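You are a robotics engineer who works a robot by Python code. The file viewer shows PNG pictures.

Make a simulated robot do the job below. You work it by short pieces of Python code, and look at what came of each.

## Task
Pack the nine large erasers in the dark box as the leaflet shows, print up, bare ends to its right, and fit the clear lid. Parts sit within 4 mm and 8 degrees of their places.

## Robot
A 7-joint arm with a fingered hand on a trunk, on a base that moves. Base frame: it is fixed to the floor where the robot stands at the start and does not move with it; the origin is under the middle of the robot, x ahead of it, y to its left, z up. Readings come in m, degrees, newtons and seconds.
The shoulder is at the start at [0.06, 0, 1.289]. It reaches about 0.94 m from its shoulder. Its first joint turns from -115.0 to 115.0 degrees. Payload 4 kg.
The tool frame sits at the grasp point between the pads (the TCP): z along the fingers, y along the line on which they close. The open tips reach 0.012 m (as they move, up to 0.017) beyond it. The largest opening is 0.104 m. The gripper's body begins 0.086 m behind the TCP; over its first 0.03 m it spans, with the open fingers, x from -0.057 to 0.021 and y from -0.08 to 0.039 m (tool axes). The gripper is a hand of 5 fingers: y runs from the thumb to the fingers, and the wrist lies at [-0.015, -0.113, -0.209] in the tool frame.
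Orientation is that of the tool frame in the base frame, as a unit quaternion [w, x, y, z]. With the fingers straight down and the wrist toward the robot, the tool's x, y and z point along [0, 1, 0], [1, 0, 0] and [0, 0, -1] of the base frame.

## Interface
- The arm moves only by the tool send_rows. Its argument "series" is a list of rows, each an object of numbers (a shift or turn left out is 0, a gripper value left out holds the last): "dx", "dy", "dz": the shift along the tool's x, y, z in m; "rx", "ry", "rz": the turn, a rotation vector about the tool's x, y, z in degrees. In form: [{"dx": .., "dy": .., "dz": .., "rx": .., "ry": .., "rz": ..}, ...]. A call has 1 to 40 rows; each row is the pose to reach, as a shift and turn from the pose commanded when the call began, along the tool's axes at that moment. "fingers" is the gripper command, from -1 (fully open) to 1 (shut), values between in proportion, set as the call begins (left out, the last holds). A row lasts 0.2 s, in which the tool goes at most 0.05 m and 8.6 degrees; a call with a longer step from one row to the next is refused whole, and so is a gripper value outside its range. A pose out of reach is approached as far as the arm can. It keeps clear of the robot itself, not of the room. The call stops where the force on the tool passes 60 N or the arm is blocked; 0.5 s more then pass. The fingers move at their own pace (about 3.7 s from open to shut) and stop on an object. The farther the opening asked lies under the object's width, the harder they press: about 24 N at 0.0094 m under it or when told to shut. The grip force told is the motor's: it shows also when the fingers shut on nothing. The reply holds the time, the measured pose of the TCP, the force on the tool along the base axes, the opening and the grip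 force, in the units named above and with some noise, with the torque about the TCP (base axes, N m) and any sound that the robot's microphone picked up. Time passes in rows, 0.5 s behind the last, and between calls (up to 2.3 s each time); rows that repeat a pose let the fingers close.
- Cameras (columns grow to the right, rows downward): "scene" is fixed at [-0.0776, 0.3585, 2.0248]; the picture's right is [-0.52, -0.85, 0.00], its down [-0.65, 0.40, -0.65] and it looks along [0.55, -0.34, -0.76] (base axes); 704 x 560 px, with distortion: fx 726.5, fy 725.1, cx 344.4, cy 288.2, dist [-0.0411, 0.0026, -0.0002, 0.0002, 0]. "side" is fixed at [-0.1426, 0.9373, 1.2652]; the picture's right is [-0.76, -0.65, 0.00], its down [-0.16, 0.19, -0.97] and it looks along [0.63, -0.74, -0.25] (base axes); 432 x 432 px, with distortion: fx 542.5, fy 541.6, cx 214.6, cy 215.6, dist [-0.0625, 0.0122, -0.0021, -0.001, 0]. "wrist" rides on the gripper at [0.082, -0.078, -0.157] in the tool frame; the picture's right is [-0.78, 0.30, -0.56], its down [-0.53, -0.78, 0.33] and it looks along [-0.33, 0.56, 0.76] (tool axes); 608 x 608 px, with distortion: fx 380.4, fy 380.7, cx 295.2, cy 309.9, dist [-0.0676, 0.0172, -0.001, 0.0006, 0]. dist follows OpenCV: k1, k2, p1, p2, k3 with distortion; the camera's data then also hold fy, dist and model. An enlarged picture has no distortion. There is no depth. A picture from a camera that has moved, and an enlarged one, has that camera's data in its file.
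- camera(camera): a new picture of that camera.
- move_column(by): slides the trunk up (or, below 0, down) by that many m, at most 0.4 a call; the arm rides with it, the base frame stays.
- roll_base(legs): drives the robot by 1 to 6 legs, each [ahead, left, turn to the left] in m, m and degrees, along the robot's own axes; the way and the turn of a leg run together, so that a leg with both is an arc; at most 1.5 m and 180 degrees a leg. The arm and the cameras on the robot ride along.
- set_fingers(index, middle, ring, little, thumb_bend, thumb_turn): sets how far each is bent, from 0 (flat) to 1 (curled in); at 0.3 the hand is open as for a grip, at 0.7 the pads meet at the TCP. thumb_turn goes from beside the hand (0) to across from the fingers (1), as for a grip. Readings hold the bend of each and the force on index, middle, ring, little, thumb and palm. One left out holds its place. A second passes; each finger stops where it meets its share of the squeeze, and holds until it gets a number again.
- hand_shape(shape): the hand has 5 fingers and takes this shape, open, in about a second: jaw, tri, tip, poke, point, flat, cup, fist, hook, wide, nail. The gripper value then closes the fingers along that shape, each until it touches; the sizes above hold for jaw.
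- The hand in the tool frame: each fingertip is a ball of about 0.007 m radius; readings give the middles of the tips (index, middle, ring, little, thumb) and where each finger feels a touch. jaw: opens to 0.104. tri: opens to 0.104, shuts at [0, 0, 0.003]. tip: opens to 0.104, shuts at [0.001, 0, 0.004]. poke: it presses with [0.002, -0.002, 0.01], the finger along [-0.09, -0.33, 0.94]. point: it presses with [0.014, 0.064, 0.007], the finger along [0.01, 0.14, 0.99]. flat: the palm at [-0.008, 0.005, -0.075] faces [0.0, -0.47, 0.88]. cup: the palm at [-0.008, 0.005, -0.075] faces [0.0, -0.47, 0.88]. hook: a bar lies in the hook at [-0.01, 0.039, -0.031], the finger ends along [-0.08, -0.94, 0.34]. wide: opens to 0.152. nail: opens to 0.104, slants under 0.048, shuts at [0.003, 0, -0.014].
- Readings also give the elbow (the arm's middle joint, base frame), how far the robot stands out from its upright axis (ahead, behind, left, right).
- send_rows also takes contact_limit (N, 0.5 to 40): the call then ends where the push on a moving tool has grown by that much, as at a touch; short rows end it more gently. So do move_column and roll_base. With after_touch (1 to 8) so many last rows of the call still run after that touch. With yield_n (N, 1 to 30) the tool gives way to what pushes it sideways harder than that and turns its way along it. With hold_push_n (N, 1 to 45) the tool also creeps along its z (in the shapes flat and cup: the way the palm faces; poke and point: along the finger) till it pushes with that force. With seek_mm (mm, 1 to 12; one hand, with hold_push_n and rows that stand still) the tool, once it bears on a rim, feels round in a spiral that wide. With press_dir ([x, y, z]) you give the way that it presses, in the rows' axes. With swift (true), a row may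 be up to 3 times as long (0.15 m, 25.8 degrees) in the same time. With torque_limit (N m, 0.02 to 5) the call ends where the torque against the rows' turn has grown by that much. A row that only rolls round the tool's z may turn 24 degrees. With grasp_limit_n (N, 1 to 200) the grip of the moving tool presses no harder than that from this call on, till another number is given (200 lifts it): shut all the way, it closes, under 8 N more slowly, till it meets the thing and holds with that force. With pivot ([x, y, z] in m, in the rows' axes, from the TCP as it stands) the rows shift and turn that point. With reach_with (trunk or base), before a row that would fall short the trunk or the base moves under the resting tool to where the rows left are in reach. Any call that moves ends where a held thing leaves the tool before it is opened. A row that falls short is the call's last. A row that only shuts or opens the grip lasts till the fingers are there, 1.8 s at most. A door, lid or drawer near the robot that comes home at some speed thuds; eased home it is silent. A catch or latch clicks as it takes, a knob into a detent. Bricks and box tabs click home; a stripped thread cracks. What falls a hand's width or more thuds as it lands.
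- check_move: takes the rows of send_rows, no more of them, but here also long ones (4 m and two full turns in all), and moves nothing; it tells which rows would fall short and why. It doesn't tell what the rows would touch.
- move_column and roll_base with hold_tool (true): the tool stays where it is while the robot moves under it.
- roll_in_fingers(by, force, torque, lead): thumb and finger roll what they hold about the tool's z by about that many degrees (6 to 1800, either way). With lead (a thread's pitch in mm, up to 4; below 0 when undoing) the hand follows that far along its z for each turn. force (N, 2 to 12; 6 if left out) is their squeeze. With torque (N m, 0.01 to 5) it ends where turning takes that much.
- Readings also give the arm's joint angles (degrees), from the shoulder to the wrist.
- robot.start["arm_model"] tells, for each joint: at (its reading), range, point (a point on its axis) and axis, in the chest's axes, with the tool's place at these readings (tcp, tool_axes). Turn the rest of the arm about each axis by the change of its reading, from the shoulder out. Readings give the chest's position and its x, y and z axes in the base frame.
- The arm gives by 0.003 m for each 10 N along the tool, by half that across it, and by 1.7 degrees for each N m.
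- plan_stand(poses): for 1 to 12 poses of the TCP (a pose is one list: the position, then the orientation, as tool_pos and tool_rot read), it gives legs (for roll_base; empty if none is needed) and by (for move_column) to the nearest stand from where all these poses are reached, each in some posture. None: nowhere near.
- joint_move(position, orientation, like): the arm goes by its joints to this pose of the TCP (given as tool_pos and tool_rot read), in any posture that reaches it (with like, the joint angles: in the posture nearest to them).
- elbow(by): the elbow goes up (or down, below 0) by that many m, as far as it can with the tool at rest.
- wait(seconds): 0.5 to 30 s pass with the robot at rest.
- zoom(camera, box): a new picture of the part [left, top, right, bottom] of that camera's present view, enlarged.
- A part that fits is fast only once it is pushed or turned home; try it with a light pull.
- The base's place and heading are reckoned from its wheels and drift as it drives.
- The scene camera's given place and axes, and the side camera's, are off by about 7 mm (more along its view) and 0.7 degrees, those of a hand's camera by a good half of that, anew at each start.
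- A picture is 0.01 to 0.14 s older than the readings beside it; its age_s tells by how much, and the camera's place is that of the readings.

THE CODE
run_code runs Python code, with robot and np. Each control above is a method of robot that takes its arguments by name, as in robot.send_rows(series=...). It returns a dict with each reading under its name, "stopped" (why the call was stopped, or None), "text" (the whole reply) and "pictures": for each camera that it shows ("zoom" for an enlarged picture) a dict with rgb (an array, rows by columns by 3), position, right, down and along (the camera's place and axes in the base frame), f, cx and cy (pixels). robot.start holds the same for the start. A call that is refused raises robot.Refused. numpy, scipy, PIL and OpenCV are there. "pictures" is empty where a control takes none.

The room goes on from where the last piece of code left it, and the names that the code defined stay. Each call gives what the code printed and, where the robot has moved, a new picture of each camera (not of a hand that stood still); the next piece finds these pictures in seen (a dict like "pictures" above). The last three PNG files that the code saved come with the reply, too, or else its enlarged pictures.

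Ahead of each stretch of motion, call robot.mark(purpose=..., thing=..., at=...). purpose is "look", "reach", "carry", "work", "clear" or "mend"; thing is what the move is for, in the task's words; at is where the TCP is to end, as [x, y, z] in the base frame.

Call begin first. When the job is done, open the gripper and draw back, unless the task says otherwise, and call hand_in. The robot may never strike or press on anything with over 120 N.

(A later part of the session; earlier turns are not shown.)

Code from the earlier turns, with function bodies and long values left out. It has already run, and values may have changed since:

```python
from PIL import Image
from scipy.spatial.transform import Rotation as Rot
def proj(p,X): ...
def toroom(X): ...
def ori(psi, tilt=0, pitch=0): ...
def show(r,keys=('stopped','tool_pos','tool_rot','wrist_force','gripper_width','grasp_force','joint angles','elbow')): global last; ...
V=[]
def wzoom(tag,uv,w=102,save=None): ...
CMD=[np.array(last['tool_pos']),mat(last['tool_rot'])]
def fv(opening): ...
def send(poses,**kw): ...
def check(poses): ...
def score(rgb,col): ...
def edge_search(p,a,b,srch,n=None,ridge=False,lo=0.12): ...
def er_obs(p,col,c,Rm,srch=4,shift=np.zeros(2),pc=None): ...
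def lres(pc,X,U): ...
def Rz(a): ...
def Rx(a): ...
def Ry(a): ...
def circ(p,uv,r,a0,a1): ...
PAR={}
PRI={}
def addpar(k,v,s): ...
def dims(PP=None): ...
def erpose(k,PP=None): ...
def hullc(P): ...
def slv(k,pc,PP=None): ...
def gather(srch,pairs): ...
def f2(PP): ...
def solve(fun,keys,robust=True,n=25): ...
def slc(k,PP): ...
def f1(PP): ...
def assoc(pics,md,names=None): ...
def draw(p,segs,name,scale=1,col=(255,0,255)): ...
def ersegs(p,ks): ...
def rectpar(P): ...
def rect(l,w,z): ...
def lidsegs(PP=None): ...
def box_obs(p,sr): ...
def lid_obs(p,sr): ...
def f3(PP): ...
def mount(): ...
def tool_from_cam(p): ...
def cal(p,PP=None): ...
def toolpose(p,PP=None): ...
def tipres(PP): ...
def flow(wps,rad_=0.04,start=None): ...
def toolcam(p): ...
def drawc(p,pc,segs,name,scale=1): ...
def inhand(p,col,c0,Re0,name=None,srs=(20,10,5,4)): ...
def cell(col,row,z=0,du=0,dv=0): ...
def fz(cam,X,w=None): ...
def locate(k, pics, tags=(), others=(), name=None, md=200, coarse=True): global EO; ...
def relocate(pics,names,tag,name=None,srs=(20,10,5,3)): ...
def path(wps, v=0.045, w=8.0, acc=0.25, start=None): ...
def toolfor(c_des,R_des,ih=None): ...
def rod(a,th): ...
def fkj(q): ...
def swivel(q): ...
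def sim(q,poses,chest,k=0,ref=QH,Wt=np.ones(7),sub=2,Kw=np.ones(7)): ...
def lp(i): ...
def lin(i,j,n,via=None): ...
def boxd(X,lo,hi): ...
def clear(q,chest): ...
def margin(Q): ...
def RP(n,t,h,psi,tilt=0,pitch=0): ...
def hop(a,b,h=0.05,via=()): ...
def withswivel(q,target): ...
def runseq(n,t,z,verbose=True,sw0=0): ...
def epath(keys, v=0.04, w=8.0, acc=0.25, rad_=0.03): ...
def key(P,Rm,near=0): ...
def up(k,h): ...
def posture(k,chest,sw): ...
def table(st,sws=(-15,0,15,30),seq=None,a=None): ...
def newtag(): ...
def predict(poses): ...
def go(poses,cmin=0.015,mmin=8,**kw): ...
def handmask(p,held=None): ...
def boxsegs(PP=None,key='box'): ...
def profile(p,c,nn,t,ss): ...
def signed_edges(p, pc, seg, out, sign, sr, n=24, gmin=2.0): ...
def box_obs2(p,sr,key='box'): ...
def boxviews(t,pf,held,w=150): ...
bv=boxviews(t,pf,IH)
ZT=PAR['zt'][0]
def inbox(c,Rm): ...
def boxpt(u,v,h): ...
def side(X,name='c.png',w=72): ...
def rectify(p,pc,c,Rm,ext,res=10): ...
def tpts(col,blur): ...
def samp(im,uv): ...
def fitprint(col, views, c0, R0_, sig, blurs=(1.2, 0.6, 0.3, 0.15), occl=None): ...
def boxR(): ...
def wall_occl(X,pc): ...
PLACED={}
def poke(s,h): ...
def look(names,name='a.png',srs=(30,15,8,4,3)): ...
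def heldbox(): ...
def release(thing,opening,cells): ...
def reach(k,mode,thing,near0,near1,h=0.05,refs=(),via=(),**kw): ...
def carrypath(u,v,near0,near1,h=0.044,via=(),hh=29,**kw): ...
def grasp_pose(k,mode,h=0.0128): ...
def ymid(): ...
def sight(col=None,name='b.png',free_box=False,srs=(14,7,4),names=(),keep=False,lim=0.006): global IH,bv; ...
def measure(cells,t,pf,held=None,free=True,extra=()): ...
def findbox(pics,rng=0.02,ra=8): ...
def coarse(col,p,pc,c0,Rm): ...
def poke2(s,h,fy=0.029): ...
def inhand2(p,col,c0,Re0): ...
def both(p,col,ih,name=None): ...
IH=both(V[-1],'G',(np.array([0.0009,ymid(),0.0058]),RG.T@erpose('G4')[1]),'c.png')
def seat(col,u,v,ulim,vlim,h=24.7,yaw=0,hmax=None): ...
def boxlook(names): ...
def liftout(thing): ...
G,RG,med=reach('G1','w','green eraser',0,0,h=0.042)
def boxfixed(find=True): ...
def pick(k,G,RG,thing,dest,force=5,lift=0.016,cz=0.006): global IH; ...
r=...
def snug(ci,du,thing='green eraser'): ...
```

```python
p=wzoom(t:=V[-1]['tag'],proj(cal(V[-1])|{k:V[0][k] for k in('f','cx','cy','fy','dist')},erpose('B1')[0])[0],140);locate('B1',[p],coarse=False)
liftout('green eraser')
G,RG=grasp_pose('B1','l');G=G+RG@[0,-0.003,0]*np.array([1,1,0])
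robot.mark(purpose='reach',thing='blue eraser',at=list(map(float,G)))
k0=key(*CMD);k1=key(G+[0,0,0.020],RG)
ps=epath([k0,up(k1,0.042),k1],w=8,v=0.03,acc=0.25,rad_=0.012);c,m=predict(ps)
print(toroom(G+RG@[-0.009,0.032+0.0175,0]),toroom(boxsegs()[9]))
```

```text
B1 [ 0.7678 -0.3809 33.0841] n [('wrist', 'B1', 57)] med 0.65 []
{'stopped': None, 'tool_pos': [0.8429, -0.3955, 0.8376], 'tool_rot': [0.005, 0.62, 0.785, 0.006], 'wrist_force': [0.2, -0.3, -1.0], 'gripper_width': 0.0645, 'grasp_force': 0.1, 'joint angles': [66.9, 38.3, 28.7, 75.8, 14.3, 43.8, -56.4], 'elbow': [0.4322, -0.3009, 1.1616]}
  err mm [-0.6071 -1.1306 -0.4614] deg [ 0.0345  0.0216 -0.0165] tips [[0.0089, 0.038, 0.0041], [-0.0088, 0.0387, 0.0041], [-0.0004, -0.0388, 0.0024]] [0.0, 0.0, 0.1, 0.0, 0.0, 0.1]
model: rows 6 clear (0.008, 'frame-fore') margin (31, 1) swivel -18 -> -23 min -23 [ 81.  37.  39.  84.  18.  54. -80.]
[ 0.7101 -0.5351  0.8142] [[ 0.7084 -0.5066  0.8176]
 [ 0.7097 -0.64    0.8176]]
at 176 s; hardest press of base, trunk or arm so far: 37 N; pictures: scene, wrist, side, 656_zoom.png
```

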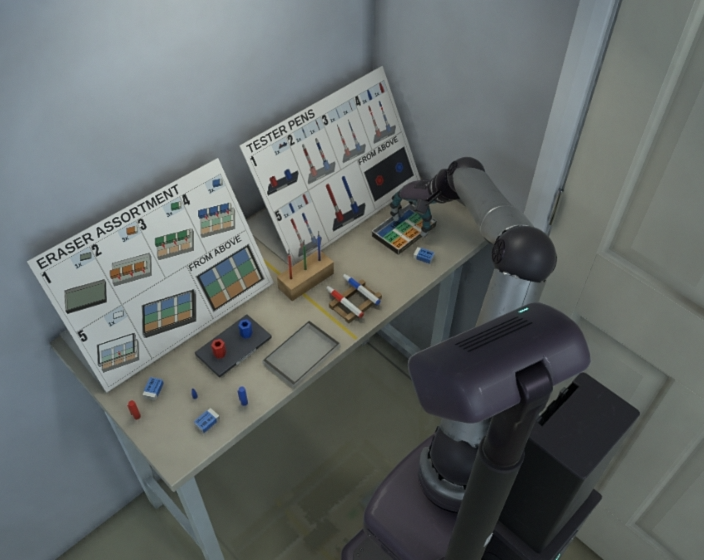

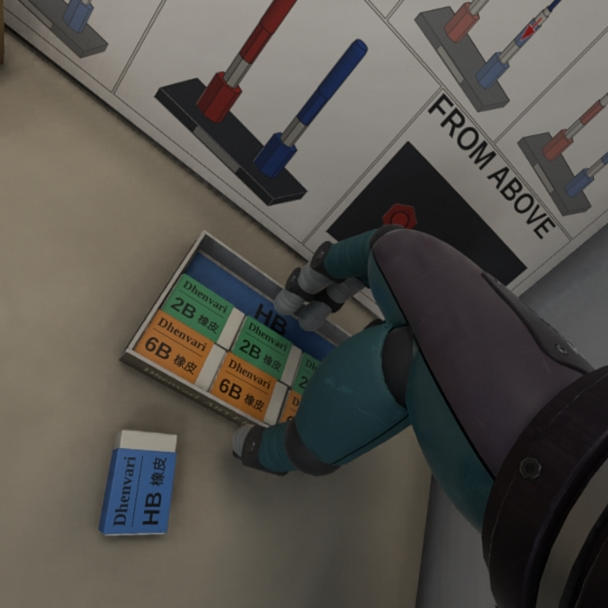

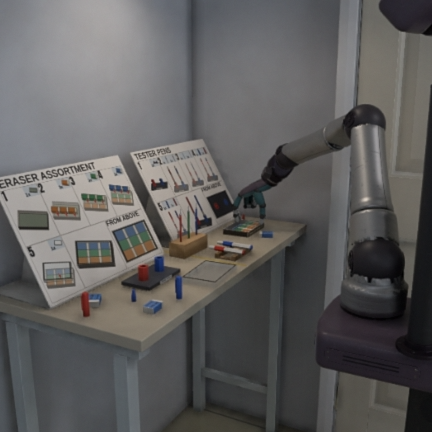

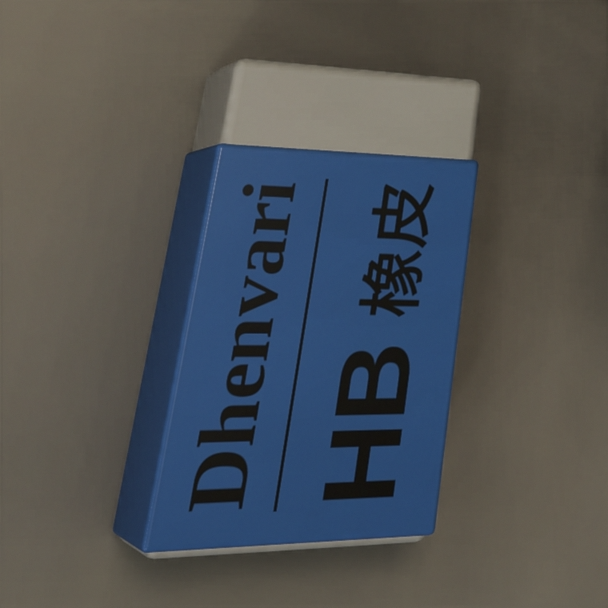

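```python
p=robot.camera(camera='scene')['pictures']['scene'];Image.fromarray(p['rgb']).save('a.png')
p=robot.camera(camera='wrist')['pictures']['wrist'];Image.fromarray(p['rgb']).save('b.png')
p=fz('scene',np.array([0.81,-0.39,0.81]),140);Image.fromarray(p['rgb']).save('c.png')
```

```text
at 176 s; hardest press of base, trunk or arm so far: 37 N; pictures: a.png, b.png, c.png
```

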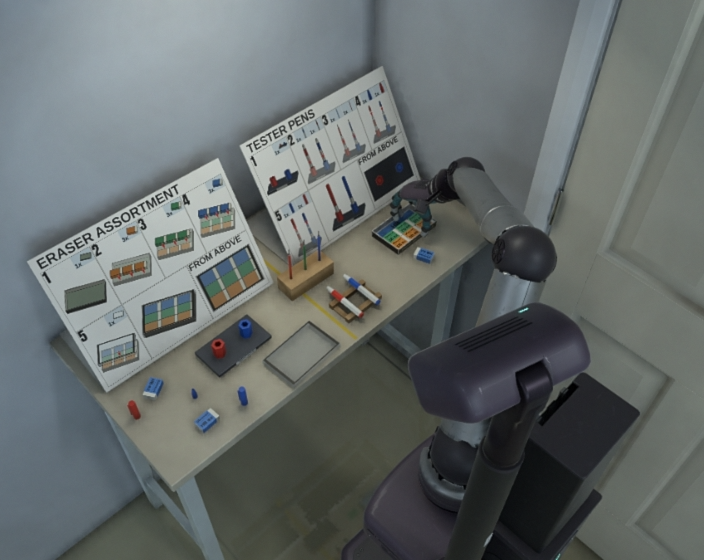

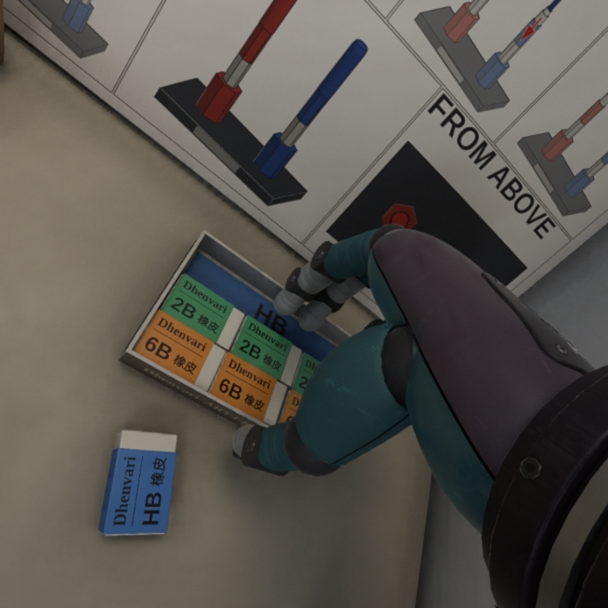

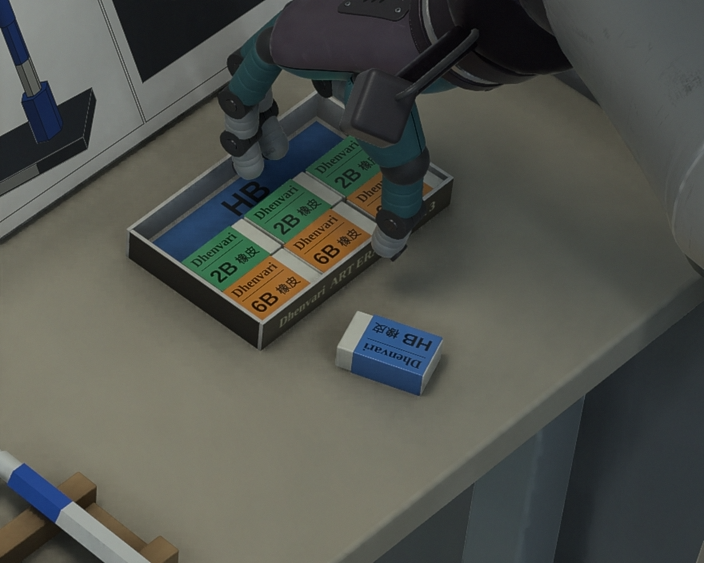

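```python
chest=np.array(last['chest position']);q0=np.array(last['joint angles'])
def rk(k,psi,h=0.0128,tilt=0,pitch=1.6):
    n,t,_=toroom(np.r_[PAR[k][:2],0]);return np.array([n,t,h,psi,tilt,pitch])
def bk(u,v,psi,h=0.03,tilt=0,pitch=1):
    n,t,_=toroom(boxpt(u,v,0));return np.array([n,t,h,psi,tilt,pitch])
def leg(q,ka,kb,h,via=()):
    ps=epath([ka,up(ka,h)]+list(via)+[up(kb,h),kb],v=0.04,w=8,acc=1,rad_=0.02);Q=sim(q,ps,chest,sub=1)
    print('   clear',min(clear(x,chest) for x in Q),'margin',margin(Q),'swivel',round(swivel(q)),'->',round(swivel(Q[-1])),Q[-1].round(0));return Q[-1]
k0=key(*CMD);print(k0)
for sw,tilt in((None,0),(None,3),(-8,0),(0,0)):
    print(sw,tilt);q=q0 if sw is None else withswivel(q0,sw)
    a=rk('B1',20,tilt=tilt);q=leg(q,k0,a,0.04)
    b=bk(43,26.5,-89.5,tilt=tilt);q=leg(q,a,b,0.044)
    c=rk('B2',123);q=leg(q,b,c,0.075,via=[(0.71,-0.45,0.08,-70,0,1),(0.71,-0.15,0.08,30,0,1)])
    d=bk(0,26.5,-89.5);q=leg(q,c,d,0.08,via=[(0.71,-0.15,0.085,30,0,1),(0.71,-0.45,0.08,-70,0,1)])
    e=rk('B3',4);q=leg(q,d,e,0.075,via=[(0.71,-0.45,0.08,-80,0,1),(0.70,-0.15,0.08,-30,0,1)])
    f=bk(-43,26.5,0.5);q=leg(q,e,f,0.08,via=[(0.70,-0.15,0.085,3,0,1),(0.71,-0.42,0.08,1,0,1)])
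```

```text
[ 0.7342 -0.5727  0.038   0.5133  0.062   0.9074]
None 0
   clear (0.01, 'frame-fore') margin (31, 1) swivel -18 -> -23 [ 81.  38.  38.  85.  18.  51. -81.]
   clear (0.015, 'frame-fore') margin (32, 1) swivel -23 -> 26 [ 15.  49. -34.  62.  -7.  52.  59.]
   clear (0.016, 'leaf-wrist') margin (21, 6) swivel 26 -> -7 [ -15.   58.    8.   42.   31.   90. -105.]
   clear (0.034, 'leaf-wrist') margin (20, 2) swivel -7 -> 25 [  9.  45. -35.  68. -10.  51.  64.]
   clear (0.06, 'leaf-cam') margin (21, 2) swivel 25 -> 4 [-52.  15. -14. 112. -42.  27.  69.]
   clear (0.123, 'refill-cam') margin (18, 2) swivel 4 -> 23 [ 21.  40. -35.  77.  63.  54. -76.]
None 3
   clear (0.014, 'frame-wrist') margin (31, 1) swivel -18 -> -23 [ 81.  37.  39.  88.  18.  47. -83.]
   clear (0.018, 'frame-wrist') margin (32, 1) swivel -23 -> 27 [ 15.  51. -34.  59.  -8.  56.  58.]
   clear (0.016, 'leaf-wrist') margin (21, 6) swivel 27 -> -7 [ -15.   58.    8.   42.   31.   90. -105.]
   clear (0.034, 'leaf-wrist') margin (20, 2) swivel -7 -> 25 [  9.  45. -35.  68. -10.  51.  64.]
   clear (0.06, 'leaf-cam') margin (21, 2) swivel 25 -> 4 [-52.  15. -14. 112. -42.  27.  69.]
   clear (0.123, 'refill-cam') margin (18, 2) swivel 4 -> 23 [ 21.  40. -35.  77.  63.  54. -76.]
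-8 0
   clear (0.013, 'frame-wrist') margin (43, 1) swivel -8 -> -12 [ 69.  34.  21.  85.  31.  54. -90.]
   clear (0.016, 'frame-wrist') margin (44, 1) swivel -12 -> 37 [  9.  52. -47.  62.   6.  52.  52.]
   clear (0.016, 'leaf-wrist') margin (19, 6) swivel 37 -> 4 [ -20.   57.   -4.   42.   41.   92. -109.]
   clear (0.034, 'leaf-wrist') margin (19, 6) swivel 4 -> 35 [  3.  49. -47.  68.   3.  51.  57.]
   clear (0.06, 'leaf-cam') margin (22, 2) swivel 35 -> 12 [-73.  18. -39. 112. -26.  23.  57.]
   clear (0.123, 'refill-cam') margin (17, 2) swivel 12 -> 32 [ 14.  44. -47.  77.  72.  60. -79.]
0 0
   clear (0.013, 'frame-wrist') margin (50, 2) swivel 0 -> -4 [ 59.  33.   6.  85.  41.  57. -95.]
   clear (0.016, 'frame-wrist') margin (45, 2) swivel -4 -> 46 [  6.  56. -57.  62.  17.  53.  47.]
   clear (0.016, 'leaf-wrist') margin (17, 6) swivel 46 -> 11 [ -23.   58.  -13.   42.   47.   94. -110.]
   clear (0.034, 'leaf-wrist') margin (17, 6) swivel 11 -> 44 [ -1.  53. -57.  68.  14.  52.  51.]
   clear (0.06, 'leaf-cam') margin (15, 1) swivel 44 -> 20 [-87.  23. -56. 112.  -5.  21.  39.]
   clear (0.086, 'frame-fore') margin (-27, 2) swivel 20 -> -33 [-109.  -45. -132.   77.  -11.   39.  -35.]
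at 176 s; hardest press of base, trunk or arm so far: 37 N; pictures: none, as the robot has not moved
```

```python
x,y,a=PAR['B1'];RG=ori(a-5,3,1.6);G=np.array([x,y,ZT+0.013])-RG[:,1]*0.003+RG[:,0]*0.001
robot.mark(purpose='reach',thing='blue eraser',at=list(map(float,G)))
k0=key(*CMD);k1=key(G+[0,0,0.020],RG)
r=go(epath([k0,up(k1,0.039),k1],v=0.025,w=8,acc=0.3,rad_=0.01),fingers=fv(0.052))
t,pf,med=look(['B1'],name='b.png')
h=fz('scene',np.array([0.66,-0.45,1.0]),200);Image.fromarray(h['rgb']).save('a.png')
h=side(G,'c.png',72)
```

```text
model: rows 6 clear (0.015, 'frame-wrist') margin (30, 1) swivel -18 -> -21 min -21 [ 82.  33.  39.  89.  19.  46. -78.]
check: every row is in reach
{'stopped': None, 'tool_pos': [0.7634, -0.3807, 0.8327], 'tool_rot': [0.027, 0.516, 0.856, 0.0], 'wrist_force': [-0.5, -0.8, 0.5], 'gripper_width': 0.0519, 'grasp_force': 0.0, 'joint angles': [81.7, 32.8, 38.5, 89.1, 19.6, 46.7, -78.4], 'elbow': [0.3732, -0.3026, 1.1801]}
  err mm [-1.2368  0.7232 -0.2253] deg [ 0.3066  0.1661 -0.2009] tips [[0.0101, 0.0329, 0.0042], [-0.0089, 0.0329, 0.0037], [0.0006, -0.0347, 0.0031]] [0.0, 0.0, 0.0, 0.1, 0.1, 0.0]
look [('B1', 57)] med 0.24 [ 1.3  0.4 -0.4  0.2 -1.2  0.8] tool-cmd [-0.   1.3 -1. ]
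at 178 s; hardest press of base, trunk or arm so far: 37 N; pictures: scene, wrist, side, b.png, a.png, c.png
```

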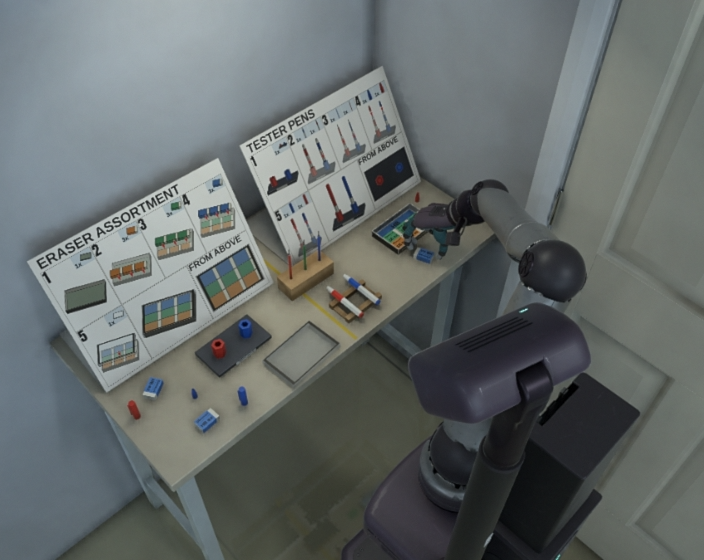

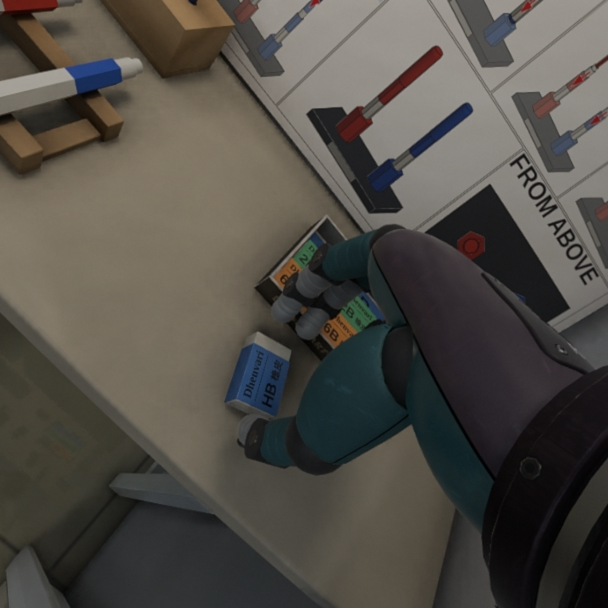

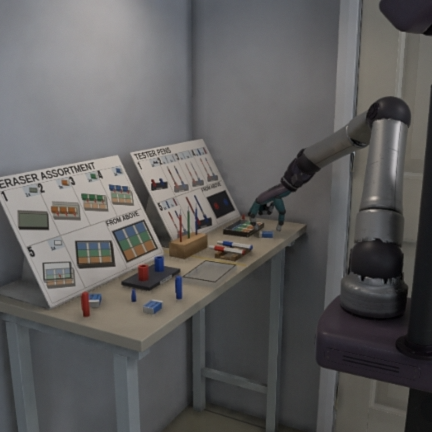

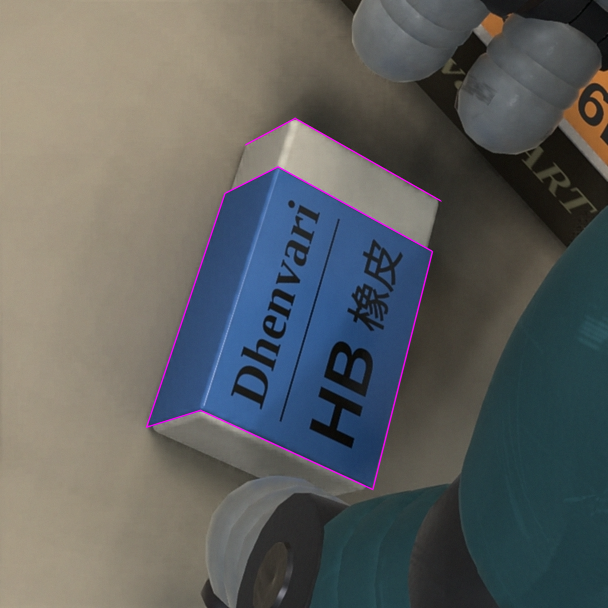

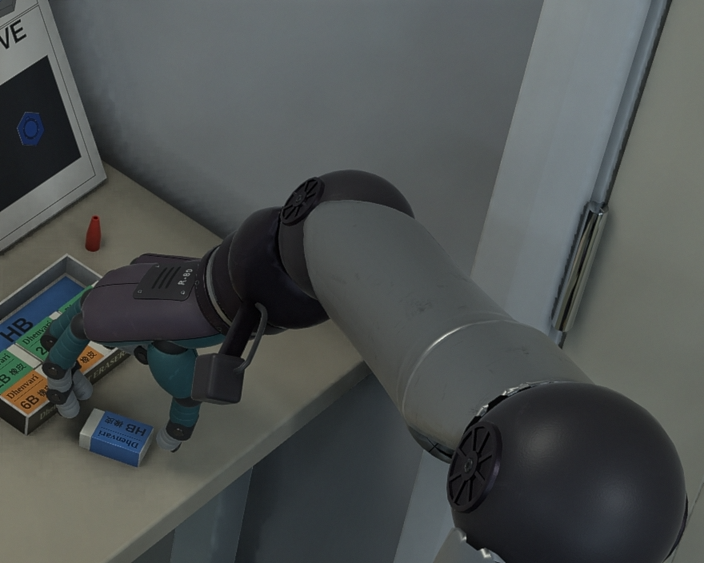

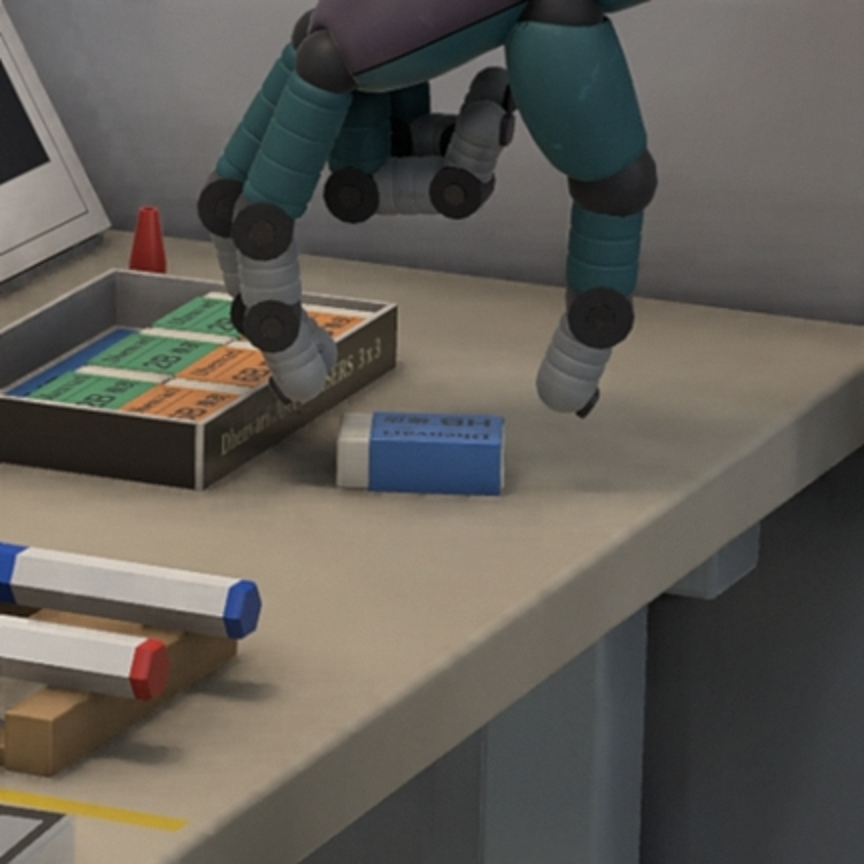

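```python
T=np.array(last['fingertips']);c,Re=erpose('B1')
for i in (0,1,4):
    X=G+RG@T[i];print(i,'in box',inbox(X,RG)[0].round(1),'in eraser',(Re.T@(X-c)*1000).round(1))
print(inbox(*CMD))
```

```text
0 in box [-49.2 -61.7   9.1] in eraser [30.9  8.2  2.2]
1 in box [-30.8 -57.   10.6] in eraser [ 29.2 -10.7   3.7]
4 in box [ -23.  -124.8    8.8] in eraser [-37.3   4.7   1.9]
(array([-32.5352, -90.9157,  31.8786]), array([-22.3496, 176.1451,   3.0656]))
at 178 s; hardest press of base, trunk or arm so far: 37 N; pictures: none, as the robot has not moved
```

```python
x,y,a=PAR['B1'];RG=ori(a-4,2.2,1.4);G=np.array([x,y,ZT+0.0127])-RG[:,1]*0.0023+RG[:,0]*0.0003
predict(path([(G,RG)],v=0.009))
r=pick('B1',G,RG,'blue eraser',boxpt(43,26.5,30))
h=side(CMD[0],'c.png',72)
print(IH[0]*1000,Rot.from_matrix(IH[1]).as_euler('ZYX',degrees=True))
```

```text
model: rows 5 clear (0.014, 'frame-wrist') margin (31, 1) swivel -21 -> -22 min -22 [ 81.  36.  38.  89.  19.  46. -80.]
{'stopped': None, 'tool_pos': [0.7641, -0.3827, 0.8156], 'tool_rot': [0.024, 0.507, 0.862, 0.002], 'wrist_force': [-0.2, -0.1, 2.9], 'gripper_width': 0.0518, 'grasp_force': 0.0, 'joint angles': [81.3, 35.2, 38.2, 88.7, 18.9, 46.2, -79.8], 'elbow': [0.3793, -0.3136, 1.1747]}
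  err mm [-1.4966 -0.9513  2.3063] deg [ 0.0454 -0.1934  0.0205] tips [[0.0101, 0.0329, 0.0042], [-0.0089, 0.0329, 0.0037], [0.0006, -0.0347, 0.0031]] [0.0, 2.3, 0.0, 0.0, 0.1, 0.0]
in hand mm [0.85 1.64 8.76] rot [ 0.34  0.13 -0.09] n 68 med 0.19 sd [0.11 0.15 0.26] [0.22 0.37 0.12]
trim -0.4 0.85
{'stopped': None, 'tool_pos': [0.7638, -0.3812, 0.8152], 'tool_rot': [0.022, 0.506, 0.862, 0.001], 'wrist_force': [-0.5, 0.1, -0.7], 'gripper_width': 0.0378, 'grasp_force': 5.0, 'joint angles': [81.4, 35.0, 38.2, 89.0, 18.9, 46.1, -79.8], 'elbow': [0.3777, -0.3137, 1.1766]}
  err mm [-1.3846 -0.1935  1.5389] deg [0.0602 0.062  0.1169] tips [[0.0094, 0.0243, 0.0037], [-0.0094, 0.0258, 0.0041], [0.0004, -0.0273, 0.0029]] [2.1, 2.4, 0.0, 0.0, 4.3, 0.0]
{'stopped': None, 'tool_pos': [0.7637, -0.3827, 0.8317], 'tool_rot': [0.022, 0.507, 0.861, 0.001], 'wrist_force': [-0.2, 0.4, -0.3], 'gripper_width': 0.038, 'grasp_force': 4.8, 'joint angles': [81.3, 33.9, 38.2, 87.5, 18.9, 48.3, -78.7], 'elbow': [0.374, -0.308, 1.1789]}
  err mm [-1.4846 -1.6935  2.0389] deg [ 0.063   0.0596 -0.04  ] tips [[0.0094, 0.0243, 0.0037], [-0.0094, 0.0258, 0.0041], [0.0004, -0.0273, 0.0029]] [2.0, 2.3, 0.0, 0.0, 4.4, 0.1]
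touch [[0.0091, 0.0198, 0.0042], [-0.0087, 0.0196, 0.003], None, None, [0.0007, -0.0216, 0.003]]
in hand mm [ 0.08 -1.37  8.07] rot [-0.01 -0.69  2.18] n 59 med 0.48 sd [0.13 0.17 0.3 ] [0.25 0.4  0.13]
  by print mm [-0.13 -0.93  8.39] rot [-0.01 -0.64  0.21] rms 0.79
[-0.0277 -1.1501  8.2314] [  88.1708   -1.6017 -178.562 ]
at 181 s; hardest press of base, trunk or arm so far: 37 N; pictures: scene, wrist, side, a.png, c.png
```

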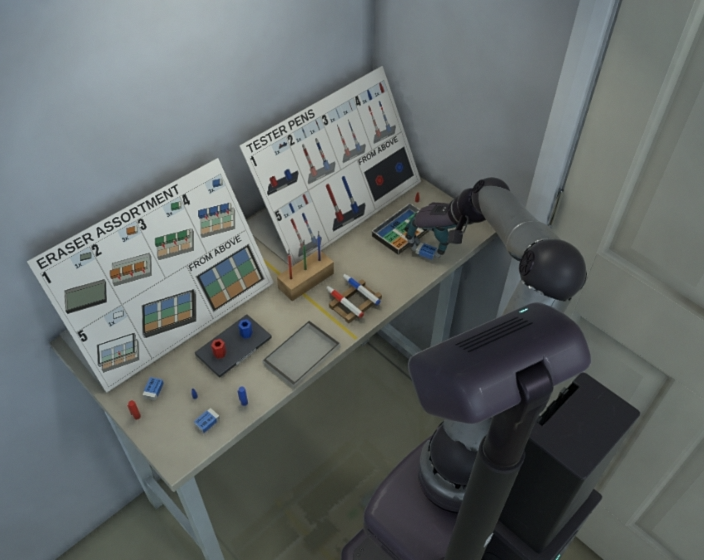

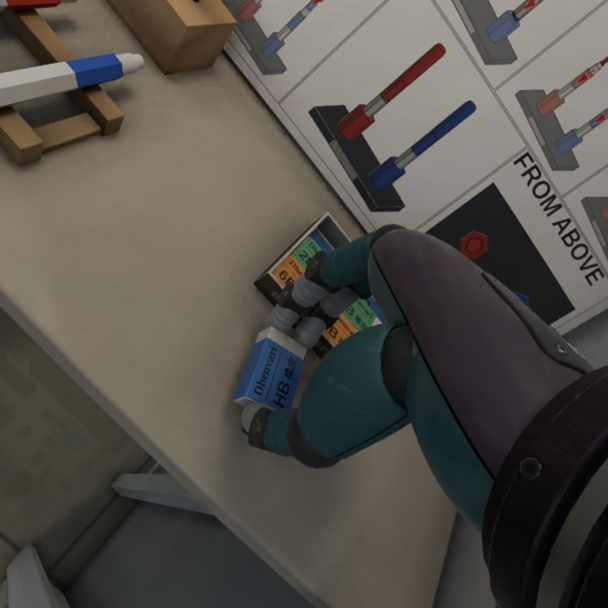

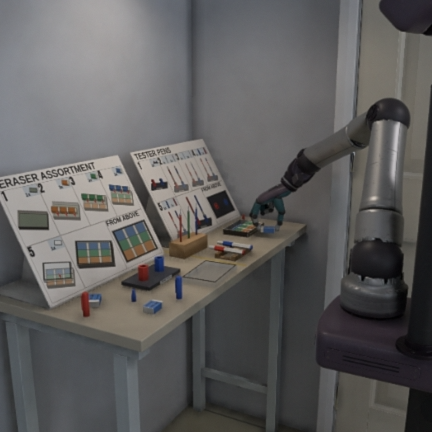

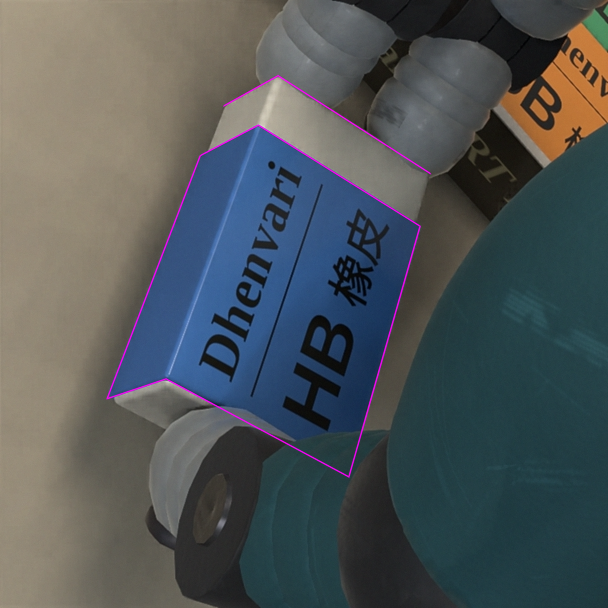

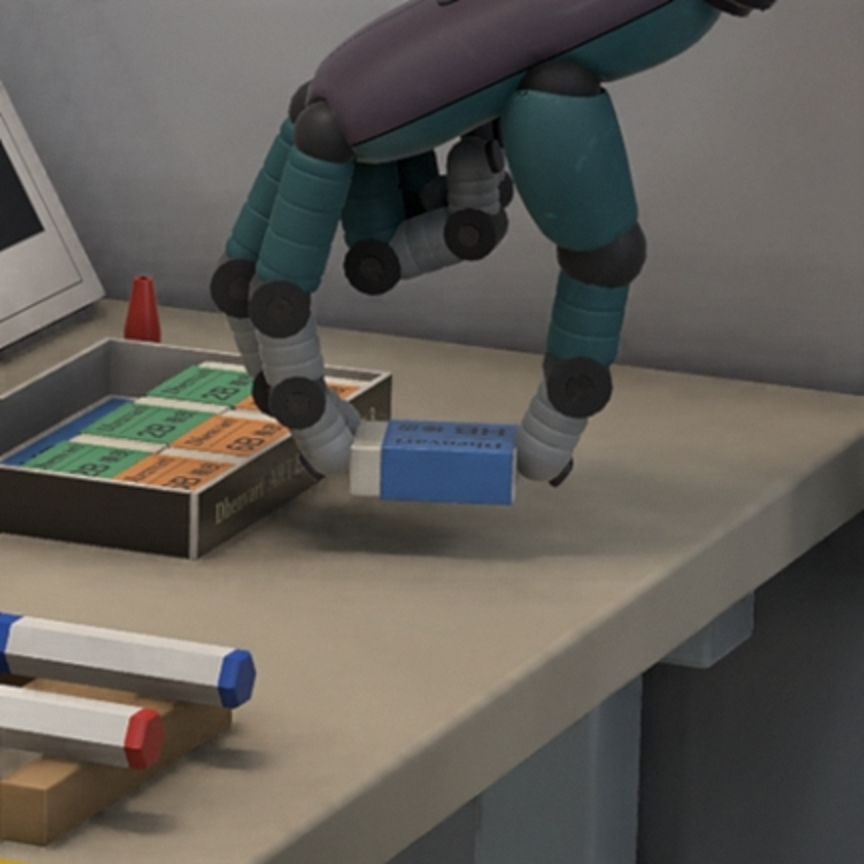

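```python
boxfixed()
t=newtag();IH=both(wzoom(t,(278,378),140),'B',IH,'a.png')
print(IH[0]*1000,Rot.from_matrix(IH[1]).as_euler('ZYX',degrees=True))
ps=carrypath(42.3,26.5,16,-90,h=0.043,via=[(0.70,-0.55,0.043,-15,1.8,1.4)],hh=31,v=0.02,w=7.5)
predict(ps);check(ps)
```

```text
findbox [-0.0003  0.0003  0.    ] 0.43
box [  0.8606  -0.3907 -76.5349] [-0.     -0.0001  0.0172] 265 0.43
in hand mm [ 0.06 -1.36  8.1 ] rot [-0.01  0.29 -0.12] n 59 med 0.51 sd [0.13 0.17 0.3 ] [0.25 0.4  0.13]
  by print mm [-0.13 -0.92  8.4 ] rot [ 0.   -0.61  0.22] rms 0.79
[-0.0354 -1.1402  8.2494] [  88.1662   -1.5959 -178.5804]
Traceback (most recent call last):
  File "code88", line 4, in <module>
    ps=carrypath(42.3,26.5,16,-90,h=0.043,via=[(0.70,-0.55,0.043,-15,1.8,1.4)],hh=31,v=0.02,w=7.5)
TypeError: carrypath() got multiple values for argument 'v'
at 181 s; hardest press of base, trunk or arm so far: 37 N; pictures: a.png
```

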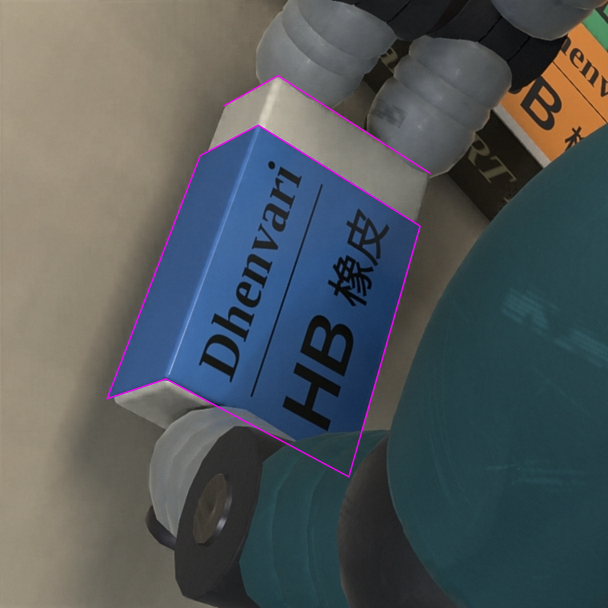

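```python
ps=carrypath(42.3,26.5,16,-90,h=0.043,via=[(0.70,-0.55,0.043,-15,1.8,1.4)],hh=30,w=7)
r=go(ps,cmin=0.012);print(r.get('touch'))
t,pf=sight('B')
h=side(CMD[0],'c.png',72)
```

```text
model: rows 20 clear (0.013, 'frame-wrist') margin (31, 1) swivel -21 -> 27 min -21 [ 14.  50. -35.  59.  -8.  56.  60.]
check: every row is in reach
{'stopped': None, 'tool_pos': [0.8983, -0.4273, 0.8386], 'tool_rot': [0.014, 0.995, 0.103, -0.011], 'wrist_force': [0.3, 0.5, 0.3], 'gripper_width': 0.038, 'grasp_force': 5.0, 'joint angles': [14.6, 49.8, -35.1, 58.5, -7.6, 56.1, 59.9], 'elbow': [0.572, -0.1324, 1.1148]}
  err mm [ 1.7014 -0.7844  0.2631] deg [0.1609 0.0849 0.1663] tips [[0.0094, 0.0243, 0.0037], [-0.0094, 0.0258, 0.0041], [0.0004, -0.0273, 0.0029]] [2.0, 2.2, 0.0, 0.0, 4.4, 0.1]
[[0.0086, 0.0196, 0.0038], [-0.0092, 0.0202, 0.0028], None, None, [0.0007, -0.0222, 0.0031]]
in hand mm [ 0.32 -1.7   7.44] rot [ 0.54  0.33 -0.02] n 54 med 0.43 sd [0.15 0.21 0.38] [0.31 0.39 0.13]
  by print mm [-0.23 -0.79  8.61] rot [-0.65 -0.63  0.04] rms 0.88
box fit [176, 176, 176, 176, 176, 180, 172] med 0.41 [-0.6  1.4  0.   0.2  0.8 -1.1] tool-cmd [1.4 1.5 1. ]
held eraser in box [40.62 28.61 31.76] [0.16 0.71 0.05]
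at 186 s; hardest press of base, trunk or arm so far: 37 N; pictures: scene, wrist, side, a.png, b.png, c.png
```

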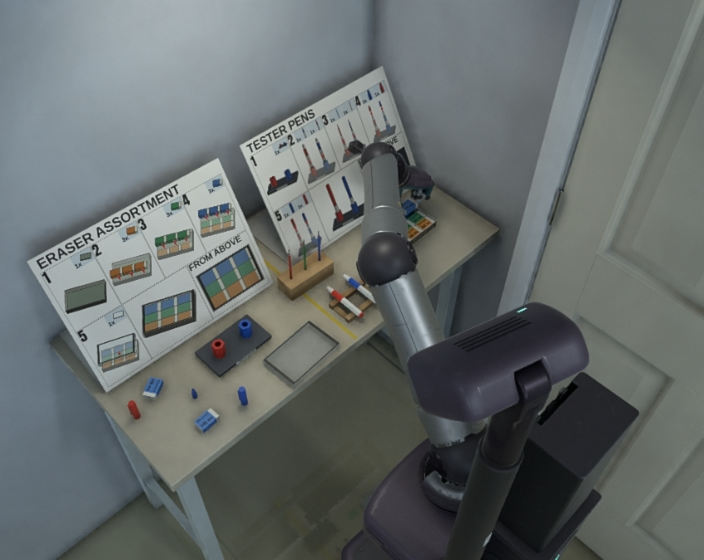

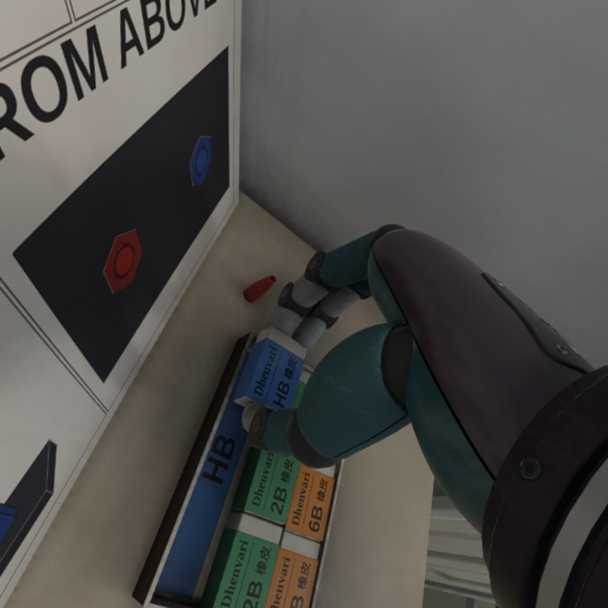

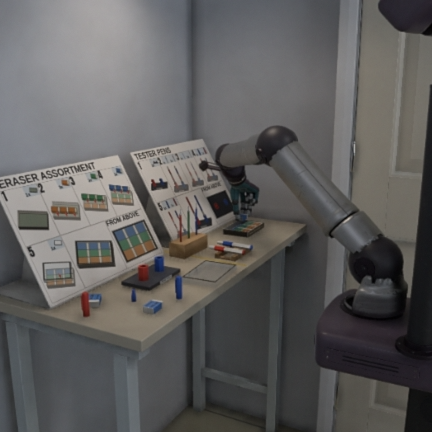

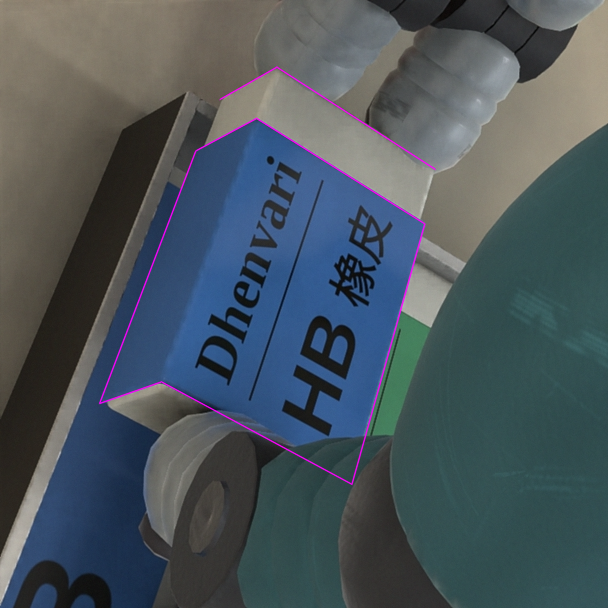

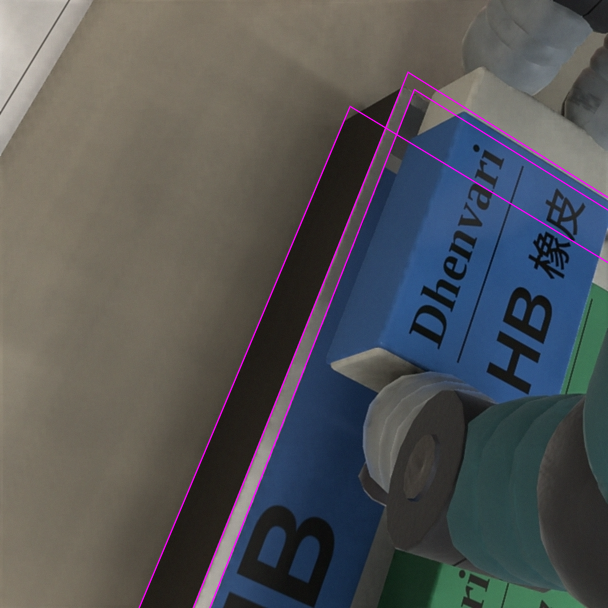

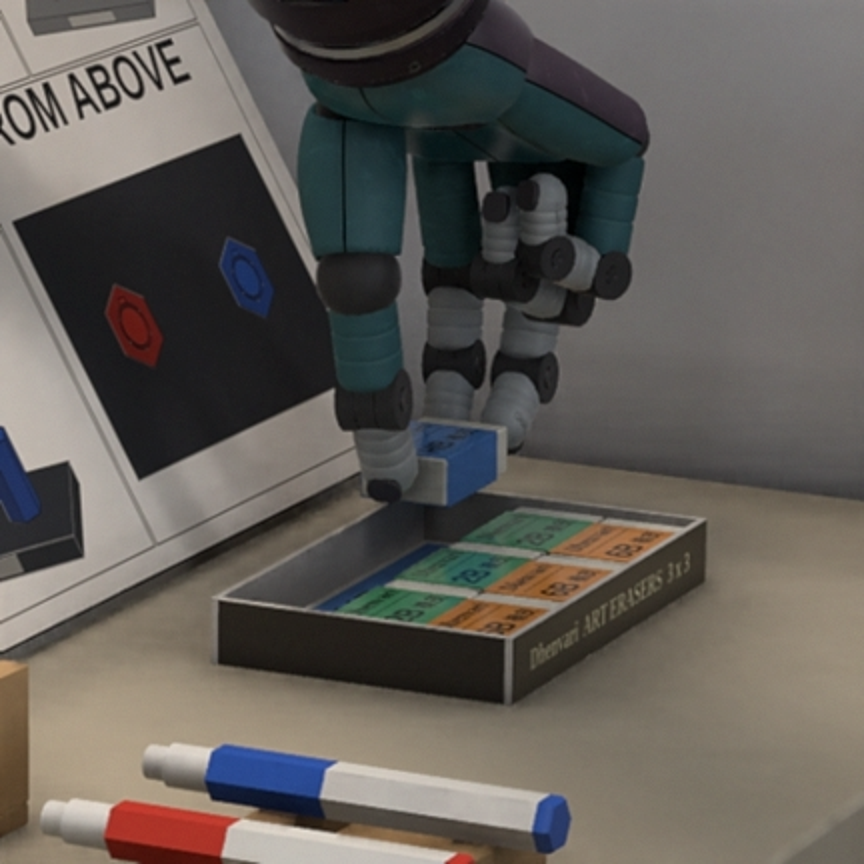

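```python
print(len(bv))
for p,nm in zip(bv[1:],['a.png','b.png','c.png']): drawc(p,cal(p),boxsegs()[4:],nm)
```

```text
5
at 186 s; hardest press of base, trunk or arm so far: 37 N; pictures: a.png, b.png, c.png
```

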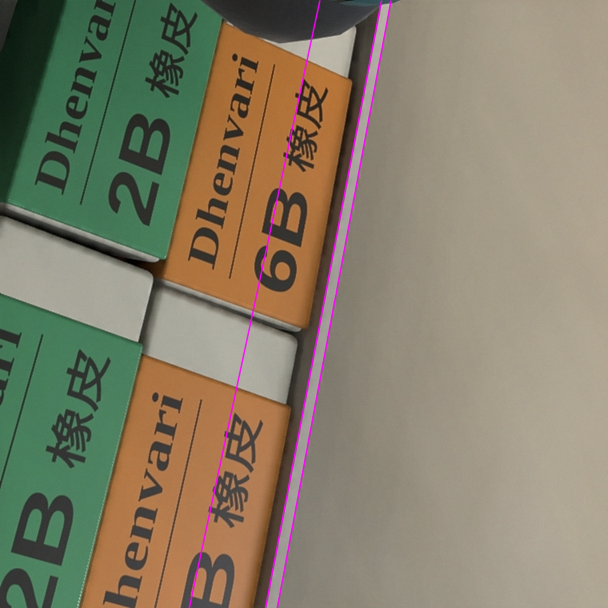

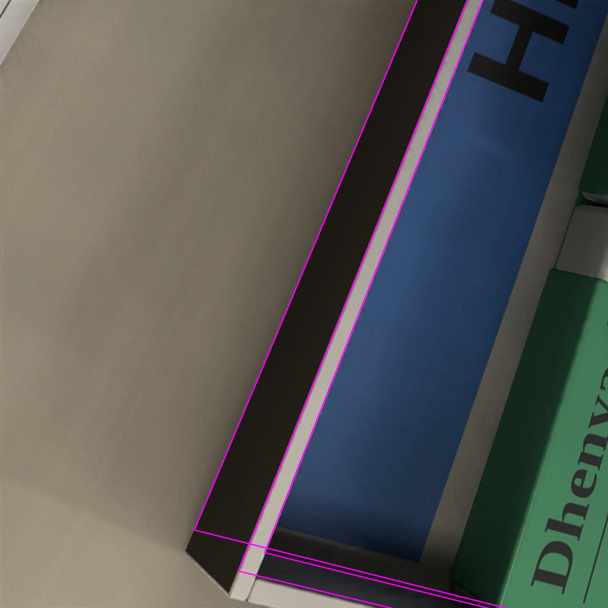

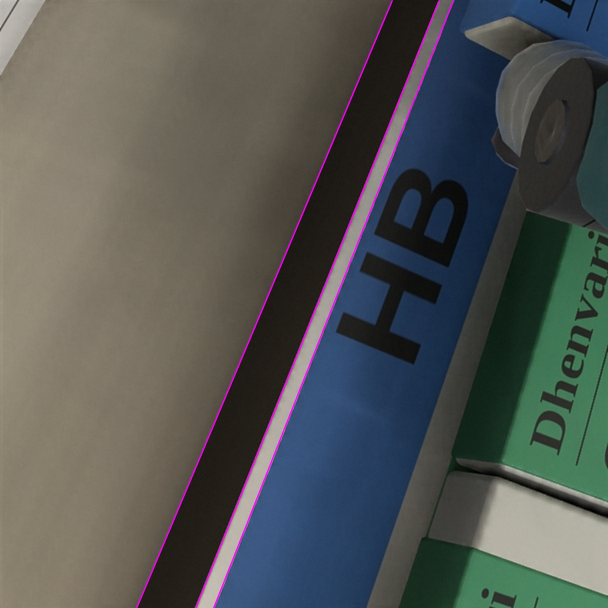

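```python
L_,W_,H_=66.7,42.65,17.55
cp=[(bv[2],(-L_,W_,0),(186,551)),(bv[2],(-L_,W_,H_),(230,598)),(bv[0],(L_,W_,0),(344,121)),(bv[0],(L_,W_,H_),(401,87))]
for sr in (7,4):
    B2=[(p,*box_obs2(p,sr)) for p in bv];B2=[(p,I[I%2==1],U[I%2==1]) if sr>5 else (p,I,U) for p,I,U in B2]
    def f(PP):
        sg=boxsegs(PP);return np.concatenate([lres(cal(p,PP),sg[I],U) for p,I,U in B2 if len(I)]+[(proj(cal(p,PP),boxpt(*X))[0]-uv)/(3 if sr>5 else 1) for p,X,uv in cp])
    r,sd_=solve(f,[t],robust=sr<5)
print(r[-8:].round(1),np.median(np.abs(r)),(PAR[t]*1000).round(1))
CMD[0],CMD[1]=toolpose(bv[0]);print(heldbox())
old=dict(PLACED);print(old);measure([(0,0),(0,-1),(-1,0),(-1,-1)],t,pf,held=IH,free=True);measure([(0,0),(0,-1),(-1,0),(-1,-1)],t,pf,held=IH,free=False)
drawc(bv[0],cal(bv[0]),boxsegs()[4:],'a.png')
```

```text
[-2.3  2.8 -2.7 -0.7  0.3 -2.5  1.1 -2.3] 0.43010386396327505 [-0.  -0.7  0.2 -0.4 -0.7 -1. ]
(array([42.8047, 28.6624, 31.9755]), array([0.236 , 0.6648, 0.0573]))
{(-1, -1): (np.float64(-43.37730775335308), np.float64(-27.571645464981717), np.float64(0.4330405218228787)), (1, -1): (np.float64(42.71515073691452), np.float64(-27.522542254761532), np.float64(0.7120793031695689)), (0, -1): (np.float64(-0.99767242749297), np.float64(-27.247029298474082), np.float64(1.2366012842709737)), (1, 0): (np.float64(43.33985532782174), np.float64(-1.2336644684468867), np.float64(0.8729564989213948)), (-1, 0): (np.float64(-42.33803186164823), np.float64(-1.2171109219773826), np.float64(0.4181602883627269)), (0, 0): (np.float64(0.6610552541775075), np.float64(-1.030574412683602), np.float64(1.3604002316601547))}
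(0, 0) [ 0.65 -0.63  9.32] [0.04 0.07 1.18] rms 0.75 match 0.75
(0, -1) [ -0.73 -28.14   7.75] [-0.73 -0.17  1.18] rms 1.85 match 0.81
(-1, 0) [-42.33  -0.7    9.68] [0.27 0.05 0.3 ] rms 0.38 match 0.73
(-1, -1) [-43.37 -26.9    9.57] [0.22 0.04 0.22] rms 0.66 match 0.6
(0, 0) [ 0.7  -0.78  9.1 ] [-0.    0.    1.21] rms 0.73 match 0.75
(0, -1) [ -1.   -27.02   9.1 ] [-0.   -0.    1.08] rms 1.82 match 0.81
(-1, 0) [-42.34  -1.1    9.1 ] [-0.    0.    0.34] rms 0.42 match 0.72
(-1, -1) [-43.37 -27.29   9.1 ] [-0.    0.    0.25] rms 0.67 match 0.61
at 186 s; hardest press of base, trunk or arm so far: 37 N; pictures: a.png
```

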